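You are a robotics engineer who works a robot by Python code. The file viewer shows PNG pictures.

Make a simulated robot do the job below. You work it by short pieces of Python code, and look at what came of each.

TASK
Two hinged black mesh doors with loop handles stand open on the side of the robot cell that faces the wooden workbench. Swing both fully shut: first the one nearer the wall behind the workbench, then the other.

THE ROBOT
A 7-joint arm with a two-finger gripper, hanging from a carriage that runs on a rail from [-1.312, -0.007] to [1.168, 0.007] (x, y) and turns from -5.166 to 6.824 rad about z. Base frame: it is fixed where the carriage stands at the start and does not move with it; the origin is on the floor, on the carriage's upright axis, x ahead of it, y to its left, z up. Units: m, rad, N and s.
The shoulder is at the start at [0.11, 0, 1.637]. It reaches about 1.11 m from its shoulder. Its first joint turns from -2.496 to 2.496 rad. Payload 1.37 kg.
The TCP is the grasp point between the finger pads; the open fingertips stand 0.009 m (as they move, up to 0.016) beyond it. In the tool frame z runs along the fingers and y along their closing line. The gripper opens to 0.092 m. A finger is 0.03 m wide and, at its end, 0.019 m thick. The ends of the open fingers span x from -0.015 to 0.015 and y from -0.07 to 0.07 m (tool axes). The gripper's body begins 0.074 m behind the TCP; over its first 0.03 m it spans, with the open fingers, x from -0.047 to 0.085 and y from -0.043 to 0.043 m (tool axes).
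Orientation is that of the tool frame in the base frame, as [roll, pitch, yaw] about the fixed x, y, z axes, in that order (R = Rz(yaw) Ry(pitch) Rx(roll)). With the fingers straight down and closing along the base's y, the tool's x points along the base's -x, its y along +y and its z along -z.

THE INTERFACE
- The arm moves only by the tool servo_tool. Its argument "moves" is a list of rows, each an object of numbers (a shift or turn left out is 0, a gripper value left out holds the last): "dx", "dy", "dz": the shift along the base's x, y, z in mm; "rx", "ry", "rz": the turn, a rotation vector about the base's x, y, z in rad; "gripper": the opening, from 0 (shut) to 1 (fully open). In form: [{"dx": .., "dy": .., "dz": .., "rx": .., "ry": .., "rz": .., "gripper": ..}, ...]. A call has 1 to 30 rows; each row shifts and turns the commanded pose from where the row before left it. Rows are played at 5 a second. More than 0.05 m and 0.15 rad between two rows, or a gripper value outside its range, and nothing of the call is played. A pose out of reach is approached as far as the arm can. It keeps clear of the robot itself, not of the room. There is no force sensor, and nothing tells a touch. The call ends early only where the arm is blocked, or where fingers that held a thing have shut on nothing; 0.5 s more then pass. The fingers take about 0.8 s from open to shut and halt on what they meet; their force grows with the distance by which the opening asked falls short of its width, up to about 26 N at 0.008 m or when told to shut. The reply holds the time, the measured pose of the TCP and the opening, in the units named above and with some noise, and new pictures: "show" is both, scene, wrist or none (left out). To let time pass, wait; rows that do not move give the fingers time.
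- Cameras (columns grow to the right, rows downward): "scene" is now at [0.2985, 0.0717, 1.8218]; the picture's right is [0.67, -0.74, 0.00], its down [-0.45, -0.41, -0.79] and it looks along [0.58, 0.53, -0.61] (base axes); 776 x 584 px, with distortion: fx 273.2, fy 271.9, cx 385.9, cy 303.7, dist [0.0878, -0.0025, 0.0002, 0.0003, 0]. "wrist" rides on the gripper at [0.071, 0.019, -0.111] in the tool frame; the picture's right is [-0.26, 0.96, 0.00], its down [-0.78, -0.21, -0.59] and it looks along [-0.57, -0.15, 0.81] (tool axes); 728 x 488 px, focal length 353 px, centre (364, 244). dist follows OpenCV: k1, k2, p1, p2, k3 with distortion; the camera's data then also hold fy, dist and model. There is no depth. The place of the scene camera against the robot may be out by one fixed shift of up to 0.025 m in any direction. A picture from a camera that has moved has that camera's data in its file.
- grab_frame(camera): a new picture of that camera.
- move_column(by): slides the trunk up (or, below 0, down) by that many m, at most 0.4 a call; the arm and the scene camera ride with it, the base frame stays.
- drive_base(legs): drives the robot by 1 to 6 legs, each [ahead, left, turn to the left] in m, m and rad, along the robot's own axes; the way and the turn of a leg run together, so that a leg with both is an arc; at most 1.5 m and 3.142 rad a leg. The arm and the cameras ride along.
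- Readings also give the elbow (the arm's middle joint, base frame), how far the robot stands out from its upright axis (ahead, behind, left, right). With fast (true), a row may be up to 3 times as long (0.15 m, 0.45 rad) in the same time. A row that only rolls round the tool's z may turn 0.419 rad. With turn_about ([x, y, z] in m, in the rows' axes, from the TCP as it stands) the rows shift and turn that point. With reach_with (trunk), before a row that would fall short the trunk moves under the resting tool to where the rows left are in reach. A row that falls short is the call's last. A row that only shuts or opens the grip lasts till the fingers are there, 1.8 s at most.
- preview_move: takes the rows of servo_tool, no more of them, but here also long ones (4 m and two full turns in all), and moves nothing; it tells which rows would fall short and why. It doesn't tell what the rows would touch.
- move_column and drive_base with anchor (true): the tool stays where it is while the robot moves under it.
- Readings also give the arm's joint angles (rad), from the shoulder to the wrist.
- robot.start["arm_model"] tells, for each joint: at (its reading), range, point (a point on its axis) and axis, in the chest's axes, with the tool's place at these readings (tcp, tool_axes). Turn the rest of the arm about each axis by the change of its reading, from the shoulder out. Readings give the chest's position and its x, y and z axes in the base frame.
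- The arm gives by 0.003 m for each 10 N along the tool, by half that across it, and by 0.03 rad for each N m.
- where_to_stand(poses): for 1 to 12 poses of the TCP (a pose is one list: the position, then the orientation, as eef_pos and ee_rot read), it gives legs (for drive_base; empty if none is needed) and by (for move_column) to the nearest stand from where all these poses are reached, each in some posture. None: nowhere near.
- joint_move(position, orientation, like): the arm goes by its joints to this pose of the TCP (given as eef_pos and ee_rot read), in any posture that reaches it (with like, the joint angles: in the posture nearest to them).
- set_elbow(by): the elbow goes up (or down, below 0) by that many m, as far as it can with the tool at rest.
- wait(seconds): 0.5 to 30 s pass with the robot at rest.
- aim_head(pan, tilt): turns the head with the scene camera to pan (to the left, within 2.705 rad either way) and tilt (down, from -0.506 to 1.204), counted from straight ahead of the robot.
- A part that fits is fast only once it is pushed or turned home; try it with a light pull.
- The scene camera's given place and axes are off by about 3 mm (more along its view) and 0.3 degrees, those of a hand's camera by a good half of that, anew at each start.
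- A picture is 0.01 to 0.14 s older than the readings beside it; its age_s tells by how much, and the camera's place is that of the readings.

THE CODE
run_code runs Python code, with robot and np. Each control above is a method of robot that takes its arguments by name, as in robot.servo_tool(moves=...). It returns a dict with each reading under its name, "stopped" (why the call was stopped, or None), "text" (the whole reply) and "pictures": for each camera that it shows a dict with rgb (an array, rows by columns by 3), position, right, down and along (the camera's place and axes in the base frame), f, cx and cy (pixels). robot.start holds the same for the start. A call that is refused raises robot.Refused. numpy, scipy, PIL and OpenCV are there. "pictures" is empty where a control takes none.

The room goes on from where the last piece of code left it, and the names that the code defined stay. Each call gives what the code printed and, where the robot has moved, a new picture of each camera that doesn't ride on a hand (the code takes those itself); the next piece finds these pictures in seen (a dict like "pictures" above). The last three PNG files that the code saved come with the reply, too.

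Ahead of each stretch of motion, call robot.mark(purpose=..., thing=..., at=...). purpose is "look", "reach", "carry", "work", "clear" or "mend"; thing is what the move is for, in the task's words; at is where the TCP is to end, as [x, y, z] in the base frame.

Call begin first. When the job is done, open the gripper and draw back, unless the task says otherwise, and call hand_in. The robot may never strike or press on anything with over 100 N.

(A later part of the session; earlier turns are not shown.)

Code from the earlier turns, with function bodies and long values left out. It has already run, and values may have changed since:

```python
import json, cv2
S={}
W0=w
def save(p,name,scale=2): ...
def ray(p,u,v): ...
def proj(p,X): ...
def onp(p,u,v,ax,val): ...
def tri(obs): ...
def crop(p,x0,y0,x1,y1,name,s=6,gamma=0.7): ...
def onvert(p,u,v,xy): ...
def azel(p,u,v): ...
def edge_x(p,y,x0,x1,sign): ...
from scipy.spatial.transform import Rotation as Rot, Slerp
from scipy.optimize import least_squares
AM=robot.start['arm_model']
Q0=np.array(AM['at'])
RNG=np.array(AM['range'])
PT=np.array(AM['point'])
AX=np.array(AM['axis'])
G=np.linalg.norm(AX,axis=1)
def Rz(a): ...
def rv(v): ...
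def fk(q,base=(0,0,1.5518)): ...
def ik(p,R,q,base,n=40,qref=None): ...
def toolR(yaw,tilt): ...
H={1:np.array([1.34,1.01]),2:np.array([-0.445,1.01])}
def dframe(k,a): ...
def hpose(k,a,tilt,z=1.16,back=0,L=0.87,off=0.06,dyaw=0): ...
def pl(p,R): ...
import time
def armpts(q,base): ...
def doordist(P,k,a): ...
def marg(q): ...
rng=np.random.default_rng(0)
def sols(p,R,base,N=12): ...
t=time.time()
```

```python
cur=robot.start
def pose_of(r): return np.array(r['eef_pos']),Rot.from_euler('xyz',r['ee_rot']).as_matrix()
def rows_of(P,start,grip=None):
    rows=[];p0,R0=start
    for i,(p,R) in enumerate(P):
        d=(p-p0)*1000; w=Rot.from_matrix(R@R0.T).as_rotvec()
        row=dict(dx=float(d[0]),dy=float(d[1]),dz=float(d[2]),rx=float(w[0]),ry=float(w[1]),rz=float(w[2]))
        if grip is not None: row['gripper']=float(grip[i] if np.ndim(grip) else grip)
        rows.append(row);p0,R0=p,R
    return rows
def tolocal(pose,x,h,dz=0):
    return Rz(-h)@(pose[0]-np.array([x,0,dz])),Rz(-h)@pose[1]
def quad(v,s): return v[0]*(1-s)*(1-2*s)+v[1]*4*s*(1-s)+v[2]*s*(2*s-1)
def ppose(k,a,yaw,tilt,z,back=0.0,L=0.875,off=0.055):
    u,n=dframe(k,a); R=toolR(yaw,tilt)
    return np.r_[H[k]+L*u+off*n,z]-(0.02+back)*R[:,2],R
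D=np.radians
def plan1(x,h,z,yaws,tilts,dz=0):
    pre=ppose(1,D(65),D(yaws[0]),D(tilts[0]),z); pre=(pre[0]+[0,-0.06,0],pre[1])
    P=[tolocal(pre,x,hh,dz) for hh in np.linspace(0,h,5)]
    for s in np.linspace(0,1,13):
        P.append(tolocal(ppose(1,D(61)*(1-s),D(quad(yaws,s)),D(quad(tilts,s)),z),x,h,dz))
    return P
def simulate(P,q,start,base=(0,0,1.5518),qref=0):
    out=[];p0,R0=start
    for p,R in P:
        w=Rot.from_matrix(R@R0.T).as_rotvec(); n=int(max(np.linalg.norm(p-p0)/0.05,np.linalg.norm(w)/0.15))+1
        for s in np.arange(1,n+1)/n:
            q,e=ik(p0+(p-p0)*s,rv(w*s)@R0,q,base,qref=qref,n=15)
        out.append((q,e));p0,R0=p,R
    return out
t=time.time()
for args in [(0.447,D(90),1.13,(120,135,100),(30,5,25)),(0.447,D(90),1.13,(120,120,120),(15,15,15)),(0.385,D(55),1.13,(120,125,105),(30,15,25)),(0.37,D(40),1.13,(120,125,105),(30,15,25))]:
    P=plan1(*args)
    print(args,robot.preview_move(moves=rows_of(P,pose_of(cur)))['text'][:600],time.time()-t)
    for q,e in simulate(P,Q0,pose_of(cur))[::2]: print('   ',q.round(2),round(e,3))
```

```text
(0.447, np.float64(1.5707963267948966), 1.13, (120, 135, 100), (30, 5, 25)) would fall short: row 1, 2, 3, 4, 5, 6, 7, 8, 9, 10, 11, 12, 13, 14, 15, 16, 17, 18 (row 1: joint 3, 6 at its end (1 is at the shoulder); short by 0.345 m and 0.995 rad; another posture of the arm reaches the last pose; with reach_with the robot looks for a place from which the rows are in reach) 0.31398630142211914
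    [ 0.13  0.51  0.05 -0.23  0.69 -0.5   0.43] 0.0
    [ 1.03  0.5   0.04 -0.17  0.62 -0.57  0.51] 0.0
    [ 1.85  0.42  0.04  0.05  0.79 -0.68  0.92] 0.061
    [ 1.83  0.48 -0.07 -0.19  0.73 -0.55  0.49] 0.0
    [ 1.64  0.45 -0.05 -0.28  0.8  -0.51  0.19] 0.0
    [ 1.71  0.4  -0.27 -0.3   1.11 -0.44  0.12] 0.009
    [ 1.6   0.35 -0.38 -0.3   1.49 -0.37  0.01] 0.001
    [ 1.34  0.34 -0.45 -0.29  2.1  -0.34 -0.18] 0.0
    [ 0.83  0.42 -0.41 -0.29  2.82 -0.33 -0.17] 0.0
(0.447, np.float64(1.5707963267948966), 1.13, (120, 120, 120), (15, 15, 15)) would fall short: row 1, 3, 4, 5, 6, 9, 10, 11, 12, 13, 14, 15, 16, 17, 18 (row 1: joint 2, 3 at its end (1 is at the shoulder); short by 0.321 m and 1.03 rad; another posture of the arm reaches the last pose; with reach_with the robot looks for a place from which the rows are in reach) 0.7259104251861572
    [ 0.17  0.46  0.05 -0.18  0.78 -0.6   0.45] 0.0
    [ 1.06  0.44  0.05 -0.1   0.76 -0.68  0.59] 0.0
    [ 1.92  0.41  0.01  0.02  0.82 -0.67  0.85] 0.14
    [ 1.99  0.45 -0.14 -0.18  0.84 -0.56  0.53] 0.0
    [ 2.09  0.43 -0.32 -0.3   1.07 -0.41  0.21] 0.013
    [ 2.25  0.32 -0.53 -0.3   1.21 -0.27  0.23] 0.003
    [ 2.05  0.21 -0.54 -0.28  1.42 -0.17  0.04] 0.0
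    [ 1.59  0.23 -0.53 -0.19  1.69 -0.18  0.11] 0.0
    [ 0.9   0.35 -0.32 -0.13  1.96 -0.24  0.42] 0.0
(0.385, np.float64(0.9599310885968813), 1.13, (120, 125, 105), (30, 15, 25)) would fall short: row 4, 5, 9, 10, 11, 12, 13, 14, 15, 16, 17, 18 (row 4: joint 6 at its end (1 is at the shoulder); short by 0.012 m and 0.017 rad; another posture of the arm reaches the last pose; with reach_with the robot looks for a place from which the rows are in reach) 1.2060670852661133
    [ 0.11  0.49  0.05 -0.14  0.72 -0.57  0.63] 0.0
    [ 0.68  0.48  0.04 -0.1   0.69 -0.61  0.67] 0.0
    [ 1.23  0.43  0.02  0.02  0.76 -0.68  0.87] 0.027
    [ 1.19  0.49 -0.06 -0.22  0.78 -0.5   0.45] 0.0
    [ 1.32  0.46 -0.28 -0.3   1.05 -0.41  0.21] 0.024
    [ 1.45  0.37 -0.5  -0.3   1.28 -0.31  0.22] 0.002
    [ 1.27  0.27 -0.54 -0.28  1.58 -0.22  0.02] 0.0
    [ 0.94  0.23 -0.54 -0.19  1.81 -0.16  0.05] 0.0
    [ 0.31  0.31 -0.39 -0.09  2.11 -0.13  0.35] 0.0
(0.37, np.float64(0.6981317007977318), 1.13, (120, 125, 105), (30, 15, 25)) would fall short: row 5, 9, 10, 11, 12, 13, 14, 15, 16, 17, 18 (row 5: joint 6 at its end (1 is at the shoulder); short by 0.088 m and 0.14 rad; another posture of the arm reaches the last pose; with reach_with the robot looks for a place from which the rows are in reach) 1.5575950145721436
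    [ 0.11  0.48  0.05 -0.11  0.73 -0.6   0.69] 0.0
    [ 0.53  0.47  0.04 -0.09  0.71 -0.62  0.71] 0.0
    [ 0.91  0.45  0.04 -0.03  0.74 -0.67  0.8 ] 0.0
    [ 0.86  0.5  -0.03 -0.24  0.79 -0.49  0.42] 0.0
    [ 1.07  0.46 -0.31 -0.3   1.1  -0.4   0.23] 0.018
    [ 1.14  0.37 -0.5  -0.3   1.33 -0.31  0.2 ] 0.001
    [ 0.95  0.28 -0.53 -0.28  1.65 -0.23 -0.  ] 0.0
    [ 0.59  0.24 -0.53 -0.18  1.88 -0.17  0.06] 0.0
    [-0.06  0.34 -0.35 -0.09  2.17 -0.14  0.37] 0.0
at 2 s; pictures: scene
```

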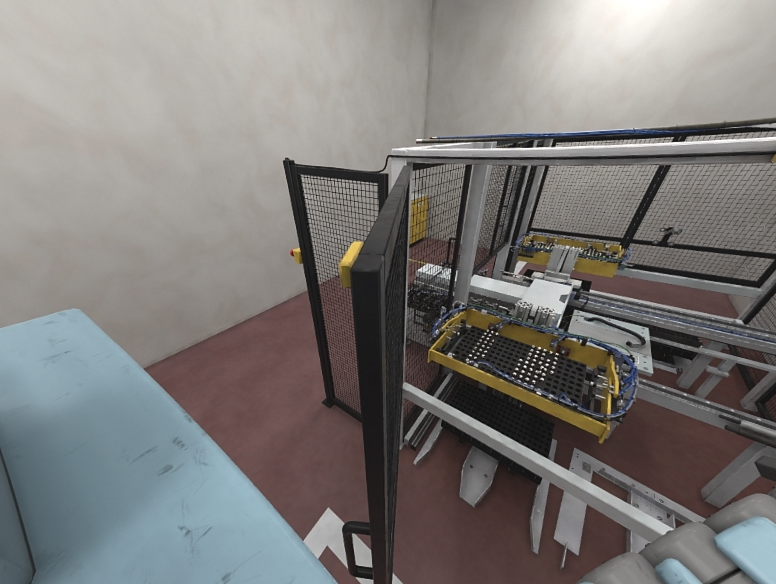

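```python
UA=AX/G[:,None]
KS=np.array([[[0,-a[2],a[1]],[a[2],0,-a[0]],[-a[1],a[0],0]] for a in UA]); KK=KS@KS
TCP0=np.array(AM['tcp']); TA=np.array(AM['tool_axes']).T
def fkb(Q,B):
    Q=np.asarray(Q); B=np.broadcast_to(B,Q.shape[:-1]+(3,))
    c,s=np.cos(B[...,1]),np.sin(B[...,1]); R=np.zeros(Q.shape[:-1]+(3,3)); R[...,0,0]=c;R[...,0,1]=-s;R[...,1,0]=s;R[...,1,1]=c;R[...,2,2]=1
    t=np.stack([B[...,0],B[...,0]*0.0056,B[...,2]],-1); pts=[]
    for i in range(7):
        pw=R@PT[i]+t; pts.append(pw); a=(G[i]*(Q[...,i]-Q0[i]))[...,None,None]
        R=R@(np.eye(3)+np.sin(a)*KS[i]+(1-np.cos(a))*KK[i]); t=pw-R@PT[i]
    return R@TCP0+t,R@TA,np.stack(pts,-2)
RAD=np.repeat([.09,.085,.08,.075,.07,.06],3)
def bodyb(p,R,pts):
    ends=np.concatenate([pts[...,1:6,:],(p-0.12*R[...,2])[...,None,:]],-2); st=pts[...,0:6,:]
    X=st[...,:,None,:]+(ends-st)[...,:,None,:]*np.array([1/3,2/3,1])[:,None]
    return X.reshape(X.shape[:-3]+(18,3))
def ddb(X,k,a,rad=RAD):
    s=-1 if k==1 else 1; a=np.asarray(a)[...,None]
    dx=X[...,0]-H[k][0];dy=X[...,1]-H[k][1]
    U=dx*s*np.cos(a)-dy*np.sin(a); N=-dx*s*np.sin(a)-dy*np.cos(a)
    return np.sqrt(np.maximum(np.maximum(-U,U-0.9),0)**2+np.maximum(np.abs(N+0.005)-0.015,0)**2+1e-8)-rad
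pos=lambda x:np.maximum(x,0)
def lsq(f,x0,n=80):
    def jac(x):
        X=np.repeat(x[None],len(x)+1,0); X[1:]+=np.eye(len(x))*1e-6
        F=f(X); return ((F[1:]-F[0])/1e-6).T
    return least_squares(lambda x:f(x[None])[0],x0,jac,max_nfev=n)
def optarc(k,q0,b0,roll,N=11,a0=61,wz=3,dy=25):
    A=D(np.linspace(a0+4,0,N)); s=-1 if k==1 else 1
    u=np.stack([s*np.cos(A),-np.sin(A),0*A],1); n=np.stack([-s*np.sin(A),-np.cos(A),0*A],1)
    C=np.r_[H[k],0]+0.875*u+0.055*n
    def f(X):
        M=len(X); Q=X[:,:7*N].reshape(M,N,7); B=X[:,None,7*N:7*N+3]; z=X[:,-1]
        p,R,pts=fkb(Q,B); tz=R[...,2]
        e=p+0.02*tz-C; e[...,2]-=z[:,None]
        dyaw=np.arctan2((tz*u).sum(-1),-(tz*n).sum(-1)); tilt=-np.arcsin(tz[...,2].clip(-1,1))
        rl=np.arctan2(R[...,2,1],R[...,2,0])-roll; rl=(rl+np.pi)%(2*np.pi)-np.pi
        m=np.minimum(Q-RNG[:,0],RNG[:,1]-Q)*G; QE=Q*G
        cl=ddb(bodyb(p,R,pts),k,np.minimum(A,D(a0)))
        r=[100*e,10*pos(np.abs(dyaw)-D(dy)),0.3*dyaw,10*pos(np.abs(tilt-D(12))-D(27)),5*rl,5*pos(0.3-m),0.5*QE[...,2],3*pos(0.45-np.abs(QE[...,5])),3*pos(0.5-np.abs(QE[...,3]-0.51)),30*pos(0.08-cl),
           1.5*np.diff(QE,2,axis=1),0.5*np.diff(QE,axis=1),2*np.diff(tilt,axis=1),100*pos(np.abs(z-1.145)-0.04),wz*(B[...,2]-1.5518),100*pos(np.abs(B[...,2]-1.58)-0.07)]
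        return np.concatenate([x.reshape(M,-1) for x in r],1)
    o=lsq(f,np.r_[np.tile(q0,N),b0,1.15],60)
    Q=o.x[:7*N].reshape(N,7); B=o.x[7*N:7*N+3]; p,R,pts=fkb(Q,B)
    return dict(cost=o.cost,Q=Q,B=B,z=o.x[-1],roll=roll,yaw=np.degrees(np.arctan2(R[:,1,2],R[:,0,2])),tilt=-np.degrees(np.arcsin(R[:,2,2])))
t=time.time();res=[]
for i in range(40):
    q0=rng.uniform(RNG[:,0],RNG[:,1])*0.7;q0[2]=0;q0[0]=0.5
    res.append(optarc(1,q0,[rng.uniform(0.3,0.9),rng.uniform(0.5,2),1.55],rng.choice([0,np.pi,np.pi/2,-np.pi/2])))
    if time.time()-t>50:break
res.sort(key=lambda o:o['cost'])
for o in res[:14]:
    print(round(o['cost'],2),o['B'],round(o['z'],3),round(o['roll'],2),o['yaw'][::2].round(),o['tilt'][::2].round()); print(o['Q'][::5].round(2))
print(time.time()-t)
```

```text
0.86 [0.4619 1.2458 1.5808] 1.105 0.0 [130. 148. 151. 141. 128. 108.] [39. 19.  2. -8. -5. 12.]
[[ 1.41  0.46  0.   -0.09  0.54 -0.59  0.61]
 [ 1.01  0.33 -0.13 -0.22  1.02 -0.52  0.16]
 [-0.11  0.34 -0.04 -0.13  2.58 -0.3   0.22]]
1.77 [0.7266 2.5981 1.5095] 1.186 -1.57 [128. 145. 146. 132.  98.  88.] [-15. -15. -15. -14. -14.   5.]
[[ 2.18  0.14  0.28  0.36 -0.68  0.59  0.41]
 [ 1.24  0.02  0.02  0.51 -1.55  0.34  0.48]
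 [ 0.76  0.36 -0.08  0.02 -2.19 -0.19  0.64]]
1.79 [0.7307 2.6199 1.51  ] 1.185 -1.57 [129. 144. 143. 118.  95.  95.] [-15. -15. -15. -16. -11.   7.]
[[ 2.18  0.13  0.29  0.36 -0.66  0.59  0.39]
 [ 0.93 -0.08  0.31  0.54 -0.92  0.1   0.05]
 [ 0.74  0.34  0.03  0.25 -0.32 -0.19 -1.24]]
2.05 [0.7409 2.4814 1.5515] 1.184 0.0 [128. 144. 139. 111.  92.  94.] [  6.  -5. -13. -15.  -7.  13.]
[[ 1.79  0.07  0.49  0.33 -0.72  0.59 -1.52]
 [ 0.74 -0.1   0.19  0.53 -1.06  0.1  -1.65]
 [ 0.58  0.33  0.01  0.23 -0.43 -0.21 -2.71]]
2.13 [0.7304 2.4613 1.5475] 1.185 -1.57 [127. 145. 147. 140. 128.  97.] [ 10.  -1.  -8. -13. -16.   4.]
[[ 1.79  0.08  0.49  0.33 -0.78  0.59  0.08]
 [ 1.06  0.    0.05  0.49 -1.49  0.35  0.38]
 [ 0.61  0.32 -0.03  0.21 -0.6  -0.12 -1.  ]]
2.83 [0.4877 1.5765 1.5518] 1.163 -1.57 [129. 148. 153. 141. 128. 101.] [ 39.  17.  -3. -14. -12.   4.]
[[ 1.8   0.53 -0.04 -0.13  0.56 -0.59  2.22]
 [ 1.71  0.33 -0.35 -0.22  1.04 -0.52  1.93]
 [ 0.35  0.26 -0.1   0.15  1.74 -0.13  2.73]]
3.45 [0.5025 1.5763 1.5963] 1.105 -1.57 [130. 144. 148. 141. 123. 103.] [ 39.  16.  -3. -15.  -5.  20.]
[[ 1.76  0.45 -0.01 -0.08  0.54 -0.59  2.17]
 [ 1.65  0.24 -0.25 -0.12  0.87 -0.55  2.04]
 [ 0.12  0.3   0.04  0.05  1.88 -0.14  2.71]]
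4.13 [0.3442 0.6252 1.5518] 1.129 0.0 [128. 116. 116. 129. 118.  84.] [ 39.  -5. -12. -13. -15.  11.]
[[ 0.91  0.41 -0.25 -0.09 -2.52  0.46 -2.29]
 [-0.05  0.07 -0.15  0.37 -1.66  0.48 -1.49]
 [-0.98  0.31 -0.01  0.2  -0.42 -0.13 -2.71]]
4.64 [0.7646 2.0385 1.552 ] 1.108 3.14 [129. 123. 107. 122. 127. 112.] [ 15. -11.  -2.  -1.   1.  22.]
[[ 0.14 -0.34  0.5   0.19  0.38  0.51  0.63]
 [ 0.7  -0.11  0.21  0.58  1.27 -0.16 -0.78]
 [ 0.21  0.37  0.1   0.05  1.18 -0.11 -1.2 ]]
5.87 [0.671  2.1663 1.5689] 1.105 0.0 [126. 146. 156. 136. 118. 105.] [ 40.  -0. -16. -15. -11.  11.]
[[ 1.4   0.08  0.49  0.25 -1.37  0.58 -1.84]
 [-0.56 -0.07  0.45 -0.01  0.47  0.6  -2.2 ]
 [ 0.39  0.36 -0.    0.04 -0.44  0.04 -2.71]]
6.02 [0.46   1.1564 1.6165] 1.105 1.57 [130. 140. 126. 104. 106.  99.] [39. 25. 19. 34. 22. 28.]
[[ 1.31  0.43  0.01 -0.06  0.54 -0.59 -0.97]
 [ 1.89  0.15 -0.48 -0.24  0.62 -0.12 -1.01]
 [-0.3   0.29 -0.06  0.21  0.2  -0.22  1.23]]
6.85 [0.6748 2.0496 1.5867] 1.105 1.57 [124. 122. 125. 121. 103. 102.] [41. 25. 12.  2.  0. 25.]
[[ 1.7   0.13  0.54  0.32  1.89 -0.71 -0.12]
 [ 1.21 -0.05  0.18  0.48  1.76 -0.41  0.22]
 [ 0.33  0.35  0.08  0.04  1.4  -0.08  0.17]]
7.15 [0.5629 1.0899 1.6129] 1.105 -1.57 [126. 117. 109. 108. 118. 106.] [40.  9. -6. -7. -1. 27.]
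[[ 0.63  0.13  0.56  0.27  1.82 -0.71  2.76]
 [ 0.52 -0.12  0.    0.38  1.81 -0.46  2.67]
 [-0.64  0.33  0.08 -0.06  2.41 -0.14  2.24]]
7.21 [0.4636 1.3829 1.649 ] 1.105 1.57 [127. 116. 105.  96. 102.  99.] [41. 33. 10. -0.  2. 29.]
[[ 1.32  0.38  0.16  0.03  0.66 -0.65 -0.88]
 [ 0.65 -0.07  0.19  0.35  2.11 -0.36 -0.4 ]
 [-0.16  0.32  0.05 -0.09  2.6  -0.17 -1.16]]
14.686546564102173
at 2 s; pictures: none, as the robot has not moved
```

```python
ZT=1.5518
def arcopt(k,B,Qi,A,z,L=0.875,off=0.055,dy=22,mg=0.3,w3=1.0,aclip=9,endw=1.0,tmax=36):
    N=len(A); s=-1 if k==1 else 1; B=np.array(B)
    u=np.stack([s*np.cos(A),-np.sin(A),0*A],1); n=np.stack([-s*np.sin(A),-np.cos(A),0*A],1)
    C=np.r_[H[k],z]+L*u+off*n
    def f(X):
        M=len(X); Q=X.reshape(M,N,7)
        p,R,pts=fkb(Q,B); tz=R[...,2]
        e=p+0.02*tz-C
        dyaw=np.arctan2((tz*u).sum(-1),-(tz*n).sum(-1)); tilt=-np.arcsin(tz[...,2].clip(-1,1))
        rl=np.arctan2(R[...,2,1],R[...,2,0])
        m=np.minimum(Q-RNG[:,0],RNG[:,1]-Q)*G; QE=Q*G
        cl=ddb(bodyb(p,R,pts),k,np.minimum(A,aclip))
        r=[100*e,10*pos(np.abs(dyaw)-D(dy)),0.3*dyaw,endw*dyaw[:,-1],10*pos(tilt-D(tmax)),10*pos(-tilt-D(3)),5*rl,5*pos(mg-m),w3*QE[...,2],3*pos(0.5-np.abs(QE[...,5])),3*pos(0.6-np.abs(QE[...,3]-0.51)),30*pos(0.08-cl),
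           1.5*np.diff(QE,2,axis=1),0.5*np.diff(QE,axis=1),2*np.diff(tilt,axis=1)]
        return np.concatenate([x.reshape(M,-1) for x in r],1)
    o=lsq(f,Qi.ravel(),80); Q=o.x.reshape(N,7); p,R,pts=fkb(Q,B)
    return dict(cost=o.cost,Q=Q,B=B,A=A,p=p,R=R,yaw=np.degrees(np.arctan2(R[:,1,2],R[:,0,2])),tilt=-np.degrees(np.arcsin(R[:,2,2])),cl=ddb(bodyb(p,R,pts),k,np.minimum(A,aclip)).min())
MIR=np.array([-1,1,-1,1,-1,1,-1])
Qb=res[0]['Q']
for z in (1.105,1.13):
  for x,h in [(0.447,90),(0.47,90),(0.41,70),(0.45,70),(0.385,55)]:
    o1=arcopt(1,(x,D(h),ZT),Qb+np.r_[D(h-71),np.zeros(6)],D(np.linspace(64,0,11)),z,aclip=D(61))
    o2=arcopt(2,(x,D(h),ZT),(Qb+np.r_[D(19),np.zeros(6)])*MIR+np.r_[D(h-90),np.zeros(6)],D(np.linspace(62,0,11)),z,aclip=D(59.5))
    print(z,x,h,round(o1['cost'],2),round(o2['cost'],2),round(o1['cl'],3),round(o2['cl'],3),o1['yaw'].round(),o1['tilt'].round())
    pre=(np.array([1.035,0.11,z+0.03]),toolR(D(115),D(42)))
    P=[tolocal(pre,x,hh) for hh in np.linspace(0,D(h),5)]+[tolocal((p,R),x,D(h)) for p,R in zip(o1['p'],o1['R'])]
    print('   ',robot.preview_move(moves=rows_of(P,pose_of(cur)))['text'][:300])
    if x==0.447: print(o1['Q'].round(2))
```

```text
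1.105 0.447 90 2.17 1.48 0.102 0.107 [129. 136. 142. 147. 148. 144. 138. 132. 126. 119. 107.] [40. 31. 21. 12.  4. -2. -4. -4. -3. -1.  5.]
    would fall short: row 1, 2, 3, 4, 5, 6, 7, 8, 9, 10, 11, 12, 13, 14, 15, 16 (row 1: joint 3, 6 at its end (1 is at the shoulder); short by 0.365 m and 0.977 rad; another posture of the arm reaches the last pose; with reach_with the robot looks for a place from which the rows are in reach)
[[ 1.75  0.46 -0.01 -0.04  0.57 -0.63  0.72]
 [ 1.71  0.48 -0.02 -0.13  0.58 -0.59  0.53]
 [ 1.64  0.46 -0.04 -0.19  0.61 -0.57  0.4 ]
 [ 1.57  0.43 -0.07 -0.21  0.7  -0.56  0.32]
 [ 1.51  0.4  -0.12 -0.22  0.84 -0.55  0.29]
 [ 1.48  0.35 -0.19 -0.23  1.04 -0.52  0.24]
 [ 1.41  0.32 -0.25 -0.23  1.28 -0.47  0.17]
 [ 1.27  0.31 -0.27 -0.23  1.57 -0.44  0.08]
 [ 1.03  0.31 -0.26 -0.22  1.9  -0.44  0.03]
 [ 0.72  0.33 -0.19 -0.19  2.21 -0.42  0.08]
 [ 0.33  0.35 -0.07 -0.16  2.58 -0.36  0.16]]
1.105 0.47 90 1.95 1.54 0.099 0.104 [130. 138. 145. 149. 149. 144. 138. 132. 126. 119. 108.] [38. 29. 19.  9.  2. -3. -4. -4. -3. -2.  4.]
    would fall short: row 1, 2, 3, 4, 5, 6, 7, 8, 9, 10, 11, 12, 13, 14, 15, 16 (row 1: joint 3, 6 at its end (1 is at the shoulder); short by 0.372 m and 0.995 rad; another posture of the arm reaches the last pose; with reach_with the robot looks for a place from which the rows are in reach)
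1.105 0.41 70 2.07 1.42 0.103 0.108 [129. 136. 142. 147. 148. 144. 138. 132. 126. 119. 106.] [40. 31. 21. 12.  4. -2. -4. -4. -3. -0.  7.]
    would fall short: row 1, 2, 3, 4, 5, 6, 7, 8, 9, 10, 11, 12, 13, 14, 15, 16 (row 1: joint 3, 6 at its end (1 is at the shoulder); short by 0.353 m and 0.925 rad; another posture of the arm reaches the last pose; with reach_with the robot looks for a place from which the rows are in reach)
1.105 0.45 70 1.89 1.72 0.099 0.102 [131. 140. 147. 151. 150. 145. 138. 132. 126. 119. 108.] [37. 27. 17.  8.  1. -3. -4. -4. -3. -1.  6.]
    would fall short: row 1, 2, 3, 4, 5, 6, 7, 8, 9, 10, 11, 12, 13, 14, 15, 16 (row 1: joint 3, 6 at its end (1 is at the shoulder); short by 0.366 m and 0.977 rad; another posture of the arm reaches the last pose; with reach_with the robot looks for a place from which the rows are in reach)
1.105 0.385 55 1.92 1.39 0.104 0.096 [129. 136. 143. 147. 148. 144. 138. 132. 126. 119. 105.] [39. 30. 21. 12.  4. -2. -4. -4. -3.  2. 10.]
    would fall short: row 1, 2, 3, 4, 5, 6, 7, 8, 9, 10, 11, 12, 13 (row 1: joint 3, 6 at its end (1 is at the shoulder); short by 0.341 m and 0.89 rad; another posture of the arm reaches the last pose; with reach_with the robot looks for a place from which the rows are in reach)
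1.13 0.447 90 2.56 1.95 0.104 0.106 [129. 136. 143. 148. 149. 144. 138. 132. 126. 119. 107.] [39. 30. 20. 11.  2. -3. -4. -4. -4. -3.  1.]
    would fall short: row 1, 2, 3, 4, 5, 6, 7, 8, 9, 10, 11, 12, 13, 14, 15, 16 (row 1: joint 3, 6 at its end (1 is at the shoulder); short by 0.361 m and 0.977 rad; another posture of the arm reaches the last pose; with reach_with the robot looks for a place from which the rows are in reach)
[[ 1.75  0.48 -0.02 -0.06  0.58 -0.63  0.72]
 [ 1.72  0.49 -0.03 -0.15  0.59 -0.59  0.53]
 [ 1.67  0.48 -0.06 -0.2   0.62 -0.58  0.41]
 [ 1.61  0.45 -0.11 -0.22  0.71 -0.57  0.35]
 [ 1.58  0.41 -0.18 -0.23  0.86 -0.55  0.33]
 [ 1.58  0.36 -0.26 -0.23  1.05 -0.51  0.3 ]
 [ 1.53  0.32 -0.32 -0.23  1.28 -0.45  0.22]
 [ 1.38  0.31 -0.34 -0.23  1.57 -0.41  0.12]
 [ 1.12  0.31 -0.32 -0.22  1.9  -0.41  0.05]
 [ 0.8   0.33 -0.24 -0.19  2.21 -0.42  0.06]
 [ 0.39  0.35 -0.11 -0.16  2.58 -0.38  0.13]]
1.13 0.47 90 2.44 1.92 0.099 0.105 [130. 138. 146. 151. 150. 145. 138. 132. 126. 119. 108.] [38. 28. 18.  8.  0. -4. -4. -4. -4. -3.  1.]
    would fall short: row 1, 2, 3, 4, 5, 6, 7, 8, 9, 10, 11, 12, 13, 14, 15, 16 (row 1: joint 3, 6 at its end (1 is at the shoulder); short by 0.367 m and 0.995 rad; another posture of the arm reaches the last pose; with reach_with the robot looks for a place from which the rows are in reach)
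1.13 0.41 70 2.44 1.86 0.104 0.108 [129. 136. 143. 148. 149. 144. 138. 132. 126. 119. 107.] [39. 30. 20. 11.  2. -3. -4. -4. -3. -2.  3.]
    would fall short: row 1, 2, 3, 4, 5, 6, 7, 8, 9, 10, 11, 12, 13, 14, 15 (row 1: joint 3, 6 at its end (1 is at the shoulder); short by 0.349 m and 0.925 rad; another posture of the arm reaches the last pose; with reach_with the robot looks for a place from which the rows are in reach)
1.13 0.45 70 2.42 1.97 0.098 0.103 [131. 140. 148. 152. 151. 145. 138. 132. 126. 119. 109.] [37. 26. 16.  6. -1. -4. -4. -4. -4. -3.  2.]
    would fall short: row 1, 2, 3, 4, 5, 6, 7, 8, 9, 10, 11, 12, 13, 14, 15, 16 (row 1: joint 3, 6 at its end (1 is at the shoulder); short by 0.362 m and 0.977 rad; another posture of the arm reaches the last pose; with reach_with the robot looks for a place from which the rows are in reach)
1.13 0.385 55 2.25 1.77 0.104 0.096 [129. 137. 143. 148. 149. 144. 138. 132. 126. 119. 106.] [39. 30. 20. 11.  2. -3. -4. -4. -3. -1.  6.]
    would fall short: row 1, 2, 3, 4, 5, 6, 7, 8, 9, 10, 11 (row 1: joint 2, 3 at its end (1 is at the shoulder); short by 0.329 m and 0.873 rad; another posture of the arm reaches the last pose; with reach_with the robot looks for a place from which the rows are in reach)
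at 2 s; pictures: scene
```

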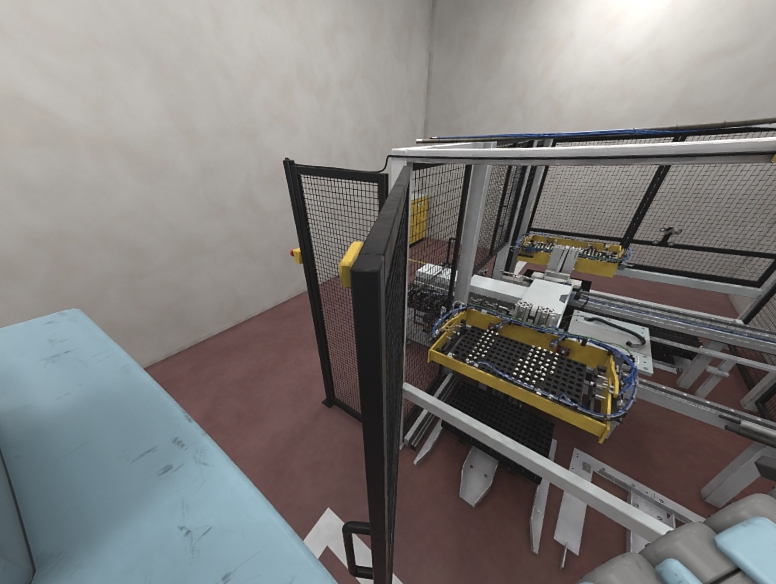

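```python
def iks(p,R,q,base):
    for j in range(15): q,e=ik(p,R,q,base,qref=0)
    return q,e
def jpath(qa,qb,base,n):
    p,R,_=fkb(qa+(qb-qa)*np.linspace(0,1,n+1)[1:,None],np.array(base)); return list(zip(p,R))
for z in (1.105,1.13):
  for x,h in [(0.447,90),(0.47,90),(0.41,70),(0.45,70),(0.385,55),(0.42,60)]:
    o1=arcopt(1,(x,D(h),ZT),Qb+np.r_[D(h-71),np.zeros(6)],D(np.linspace(64,0,11)),z,aclip=D(61))
    pre=(np.array([1.035,0.11,z+0.04]),toolR(D(115),D(45)))
    qp,e=iks(*pre,np.array([0.1,0.46,0,-0.15,0.57,-0.55,0.5]),(x,0,ZT))
    P=jpath(Q0,qp,(0,0,ZT),8)+[tolocal(pre,x,hh) for hh in np.linspace(0,D(h),5)[1:]]+[tolocal((p,R),x,D(h)) for p,R in zip(o1['p'],o1['R'])]
    print(z,x,h,qp.round(2),round(e,3),robot.preview_move(moves=rows_of(P,pose_of(cur)))['text'][:300])
```

```text
1.105 0.447 90 [ 0.18  0.55  0.   -0.28  0.69 -0.38  0.46] 0.0 would fall short: row 7, 8, 9, 10, 11, 12, 13, 14, 15, 16 (row 7: joint 2, 3 at its end (1 is at the shoulder); short by 0.019 m and 0.07 rad; another posture of the arm reaches the last pose; with reach_with the robot looks for a place from which the rows are in reach)
1.105 0.47 90 [ 0.4   0.55 -0.18 -0.3   0.83 -0.36  0.45] 0.003 would fall short: row 7, 8, 9, 10, 11, 12, 13, 14, 15, 16, 17, 18 (row 7: joint 2, 3 at its end (1 is at the shoulder); short by 0.054 m and 0.192 rad; another posture of the arm reaches the last pose; with reach_with the robot looks for a place from which the rows are in reach)
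1.105 0.41 70 [ 0.16  0.55  0.   -0.23  0.66 -0.43  0.59] 0.0 every row is in reach
1.105 0.45 70 [ 0.18  0.55  0.   -0.29  0.69 -0.38  0.45] 0.0 would fall short: row 7, 8, 9, 10, 11, 12, 13, 14, 19, 20 (row 7: joint 2, 3 at its end (1 is at the shoulder); short by 0.019 m and 0.07 rad; another posture of the arm reaches the last pose; with reach_with the robot looks for a place from which the rows are in reach)
1.105 0.385 55 [ 0.15  0.54  0.   -0.2   0.64 -0.46  0.67] 0.0 every row is in reach
1.105 0.42 60 [ 0.16  0.55  0.   -0.25  0.66 -0.41  0.56] 0.0 would fall short: row 8, 9 (row 8: joint 2, 3 at its end (1 is at the shoulder); short by 0.009 m and 0.035 rad; another posture of the arm reaches the last pose; with reach_with the robot looks for a place from which the rows are in reach)
1.13 0.447 90 [ 0.17  0.57  0.   -0.29  0.68 -0.39  0.48] 0.0 would fall short: row 7, 8, 9, 10, 11, 12, 13, 14, 15, 16, 17, 18, 20 (row 7: joint 2, 3 at its end (1 is at the shoulder); short by 0.036 m and 0.14 rad; another posture of the arm reaches the last pose; with reach_with the robot looks for a place from which the rows are in reach)
1.13 0.47 90 [ 0.48  0.58 -0.26 -0.3   0.9  -0.38  0.5 ] 0.001 would fall short: row 6, 7, 8, 9, 10, 11, 12, 13, 14, 15, 16, 17, 18, 19, 20, 21 (row 6: joint 2, 3 at its end (1 is at the shoulder); short by 0.021 m and 0.07 rad; another posture of the arm reaches the last pose; with reach_with the robot looks for a place from which the rows are in reach)
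1.13 0.41 70 [ 0.16  0.57  0.   -0.25  0.65 -0.43  0.6 ] 0.0 would fall short: row 8, 9, 10, 20 (row 8: joint 2, 3 at its end (1 is at the shoulder); short by 0.017 m and 0.07 rad; another posture of the arm reaches the last pose; with reach_with the robot looks for a place from which the rows are in reach)
1.13 0.45 70 [ 0.19  0.57 -0.01 -0.3   0.69 -0.38  0.47] 0.003 would fall short: row 7, 8, 9, 10, 11, 12, 13, 14, 15, 16, 19, 20, 21, 22 (row 7: joint 2, 3 at its end (1 is at the shoulder); short by 0.042 m and 0.157 rad; another posture of the arm reaches the last pose; with reach_with the robot looks for a place from which the rows are in reach)
1.13 0.385 55 [ 0.15  0.56  0.   -0.21  0.64 -0.46  0.68] 0.0 every row is in reach
1.13 0.42 60 [ 0.16  0.57  0.   -0.26  0.66 -0.42  0.57] 0.0 would fall short: row 8, 9, 10, 11, 12, 13, 19, 20, 21 (row 8: joint 2, 3 at its end (1 is at the shoulder); short by 0.044 m and 0.175 rad; another posture of the arm reaches the last pose; with reach_with the robot looks for a place from which the rows are in reach)
at 2 s; pictures: scene
```

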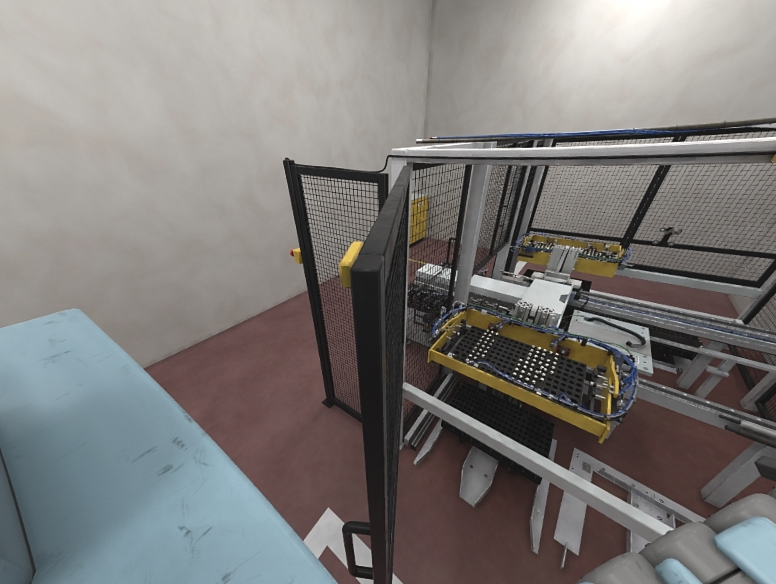

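```python
def resample(P,start,vmax=0.042,wmax=0.13,nin=3,nout=3):
    ps=np.array([start[0]]+[p for p,R in P]); Rs=Rot.from_matrix([start[1]]+[R for p,R in P])
    c=np.maximum(np.linalg.norm(np.diff(ps,axis=0),axis=1)/vmax,(Rs[1:]*Rs[:-1].inv()).magnitude()/wmax)+1e-6
    c=np.r_[0,np.cumsum(c)]
    for n in range(1,200):
        i=np.arange(n); v=np.minimum(1,np.minimum((i+1)/(nin+1),(n-i)/(nout+1)))
        if v.sum()>=c[-1]: break
    s=np.minimum(np.cumsum(v)/v.sum()*c[-1],c[-1]); sl=Slerp(c,Rs)
    return [(np.array([np.interp(x,c,ps[:,j]) for j in range(3)]),sl(x).as_matrix()) for x in s]
XS,HS,ZP=0.385,D(55),1.115
o1=arcopt(1,(XS,HS,ZT),Qb+np.r_[D(55-71),np.zeros(6)],D(np.linspace(64,0,11)),ZP,aclip=D(61))
pre=(np.array([1.03,0.11,1.14]),toolR(D(120),D(44)))
qp,e=iks(*pre,np.array([0.1,0.46,0,-0.15,0.57,-0.55,0.5]),(XS,0,ZT))
q2,e2=iks(*pre,qp+np.r_[HS,np.zeros(6)],(XS,HS,ZT))
P=jpath(Q0,qp,(0,0,ZT),8)+[tolocal(pre,XS,hh) for hh in np.linspace(0,HS,5)[1:]]+[tolocal((p,R),XS,HS) for p,R in zip(o1['p'],o1['R'])]
tx=robot.preview_move(moves=rows_of(P,pose_of(cur)))['text']
print(qp.round(2),q2.round(2),e,e2,tx)
PA=resample(jpath(Q0,qp,(0,0,ZT),30),pose_of(cur))
rows=rows_of(PA,pose_of(cur),grip=np.clip(1-np.arange(1,len(PA)+1)/8,0,1))
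tx2=robot.preview_move(moves=rows)['text']; print(len(rows),tx2)
print('clear',min(doordist(armpts(Q0+(qp-Q0)*s,(0,0,ZT)),1,D(61)).min() for s in np.linspace(0,1,20)))
if tx.startswith('every') and tx2.startswith('every'):
    robot.mark(purpose='reach',thing='loop handle of the door nearer the wall',at=[float(v) for v in PA[-1][0]])
    cur=robot.servo_tool(moves=rows,show='wrist'); print(cur['text'],PA[-1][0])
    W1=cur['pictures']['wrist']; save(W1,'w1.png')
```

```text
[ 0.14  0.53  0.   -0.18  0.61 -0.48  0.65] [ 1.21  0.5   0.   -0.08  0.55 -0.59  0.74] 2.8924878944886833e-09 1.1212609792682883e-08 every row is in reach
17 every row is in reach
clear 0.0734426104065321
time: 5.8
eef_pos: [0.6461, 0.108, 1.1398]
ee_rot: [3.136, -0.803, 2.102]
width: 0.0
joint angles: [-0.585, 0.574, 0.511, -0.126, 0.335, -0.6, 0.62]
elbow: [0.5638, -0.0129, 1.4587]
joints allow a turn about the tool's z of: [2.269, -3.665]
trunk travel left (down, up): [-0.469, 0.112]
robot x, y, heading: [-0.0009, -0.0022, -0.003]
stands out: [0.788, 0.14, 0.173, 0.125]
chest position: [0.0012, -0.0005, 1.5514]
chest axes: [[1.0, 0.0001, 0.0], [-0.0001, 1.0, 0.0], [0.0, 0.0, 1.0]]
head pan, tilt: [2.201, 0.55] [0.645  0.1078 1.14  ]
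at 6 s; pictures: scene, w1.png
```

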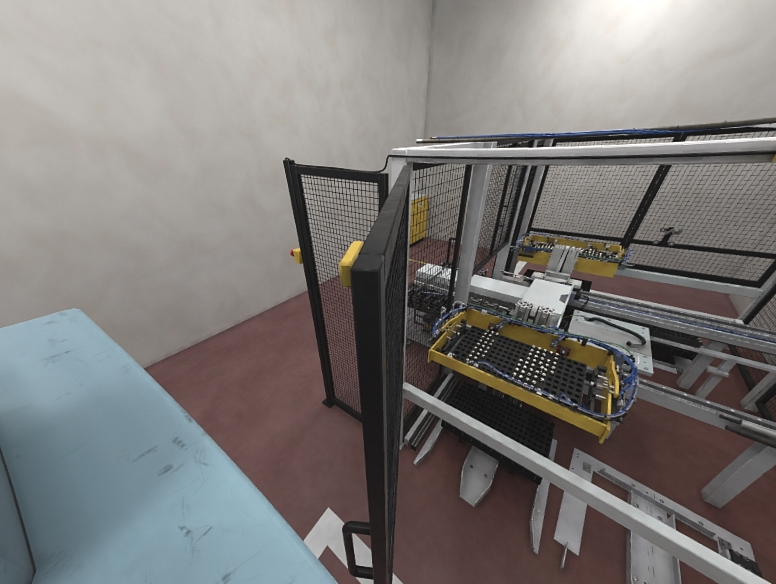

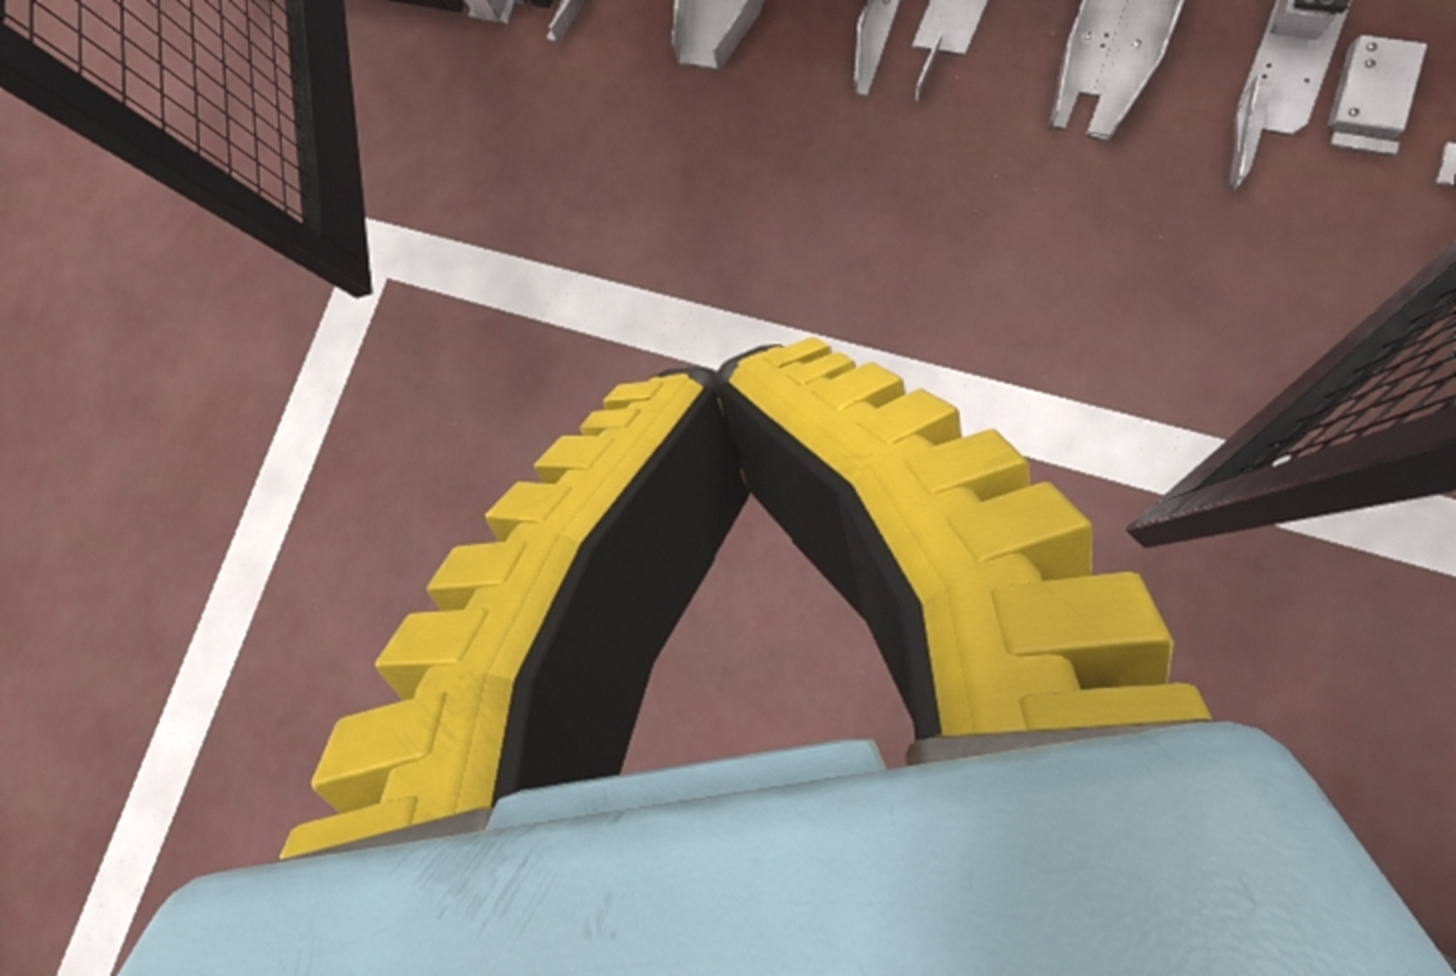

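```python
print('d1 inner bottom',tri([(W0,267,218),(W1,563.3,264.3)]))
print('d1 inner bottom+scene',tri([(W0,267,218),(W1,563.3,264.3),(S['a'],453,461.5)]))
print('d1 outer bottom',onp(W1,571,273,2,0.54))
print('d2 bottom',onp(W1,179.5,148.3,2,0.54),onp(W1,185.5,146,2,0.54))
def ikw(p,R,q,base,w,n=20,kn=0,qn=None):
    q=np.array(q,float)
    for it in range(n):
        pp,RR,pts,axs=fk(q,base)
        e=np.r_[p-pp,0.3*Rot.from_matrix(R@RR.T).as_rotvec()]
        if np.linalg.norm(e)<1e-4 and it>0: break
        J=np.r_[np.cross(axs,pp-pts).T,0.3*axs.T]*w
        Ji=J.T@np.linalg.inv(J@J.T+1e-4*np.eye(6)); dq=Ji@e
        if kn and it==0: dq+=(np.eye(7)-Ji@J)@(kn*(qn-q)/w)
        dq*=w; dq*=min(1,0.3/max(np.abs(dq*G).max(),1e-9))
        q=np.clip(q+dq,RNG[:,0],RNG[:,1])
    return q,np.linalg.norm(e)
for name,w_,kn,qn in [('read',np.ones(7),0,None),('eff',1/G,0,None),('read+start',np.ones(7),0.3,Q0),('read+mid',np.ones(7),0.1,RNG.mean(1))]:
    q=Q0
    for p_,R_ in PA: q,e=ikw(p_,R_,q,(0,0,ZT),w_,kn=kn,qn=qn)
    print(name,q.round(3),e)
print(cur['joint angles']); print(fk(cur['joint angles'])[0]); print(armpts(cur['joint angles'],(0,0,ZT))[::2])
for zz in (0.010,0.016):
    print(proj(W1,[pose_of(cur)[0]+pose_of(cur)[1]@np.array([xx,yy,zz]) for xx in (0.015,0.01) for yy in (-0.012,0,0.012)]))
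crop(W1,280,150,460,270,'c1.png',7)
crop(W1,540,230,620,300,'c2.png',8)
crop(W1,140,110,220,170,'c3.png',8)
```

```text
d1 inner bottom (array([0.8804, 0.2302, 0.5671]), [array([0.2, 0.3]), array([-0.6,  0. ])])
d1 inner bottom+scene (array([0.8827, 0.2274, 0.5634]), [array([-0.1,  0.5]), array([-0.5,  2. ]), array([-1.1, -0.5])])
d1 outer bottom [0.9062 0.2242 0.54  ]
d2 bottom [-0.0156  0.2381  0.54  ] [-0.0018  0.2479  0.54  ]
read [-0.506  0.497  0.464 -0.089  0.505 -0.616  0.569] 8.00230144603644e-05
eff [-0.292  0.523  0.323 -0.146  0.48  -0.55   0.563] 7.181160715972803e-05
read+start [-0.516  0.495  0.47  -0.086  0.51  -0.62   0.571] 3.8577010189452316e-07
read+mid [-0.199  0.528  0.257 -0.162  0.497 -0.528  0.57 ] 9.00511693773286e-05
[-0.585, 0.574, 0.511, -0.126, 0.335, -0.6, 0.62]
[0.6302 0.1326 1.2043]
[[ 0.11    0.      1.6368  0.09  ]
 [ 0.1648  0.0363  1.5228  0.09  ]
 [ 0.1923  0.0544  1.4658  0.085 ]
 [ 0.2672  0.1041  1.4795  0.085 ]
 [ 0.3046  0.129   1.4864  0.08  ]
 [ 0.4669  0.0508  1.5099  0.08  ]
 [ 0.548   0.0117  1.5216  0.075 ]
 [ 0.5867 -0.0034  1.5031  0.075 ]
 [ 0.606  -0.011   1.4938  0.07  ]
 [ 0.6732 -0.0034  1.3998  0.07  ]
 [ 0.7067  0.0004  1.3528  0.06  ]
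 [ 0.6845  0.0389  1.3096  0.06  ]
 [ 0.663   0.1135  1.3355  0.035 ]]
[[322.8562 190.386 ]
 [352.8816 182.8996]
 [383.7661 175.199 ]
 [327.0728 201.4369]
 [356.5305 194.2592]
 [386.8132 186.8805]]
[[324.3018 183.3243]
 [353.2961 176.0038]
 [383.0905 168.4812]
 [328.347  194.1415]
 [356.8115 187.1127]
 [386.0456 179.8938]]
at 6 s; pictures: c1.png, c2.png, c3.png
```

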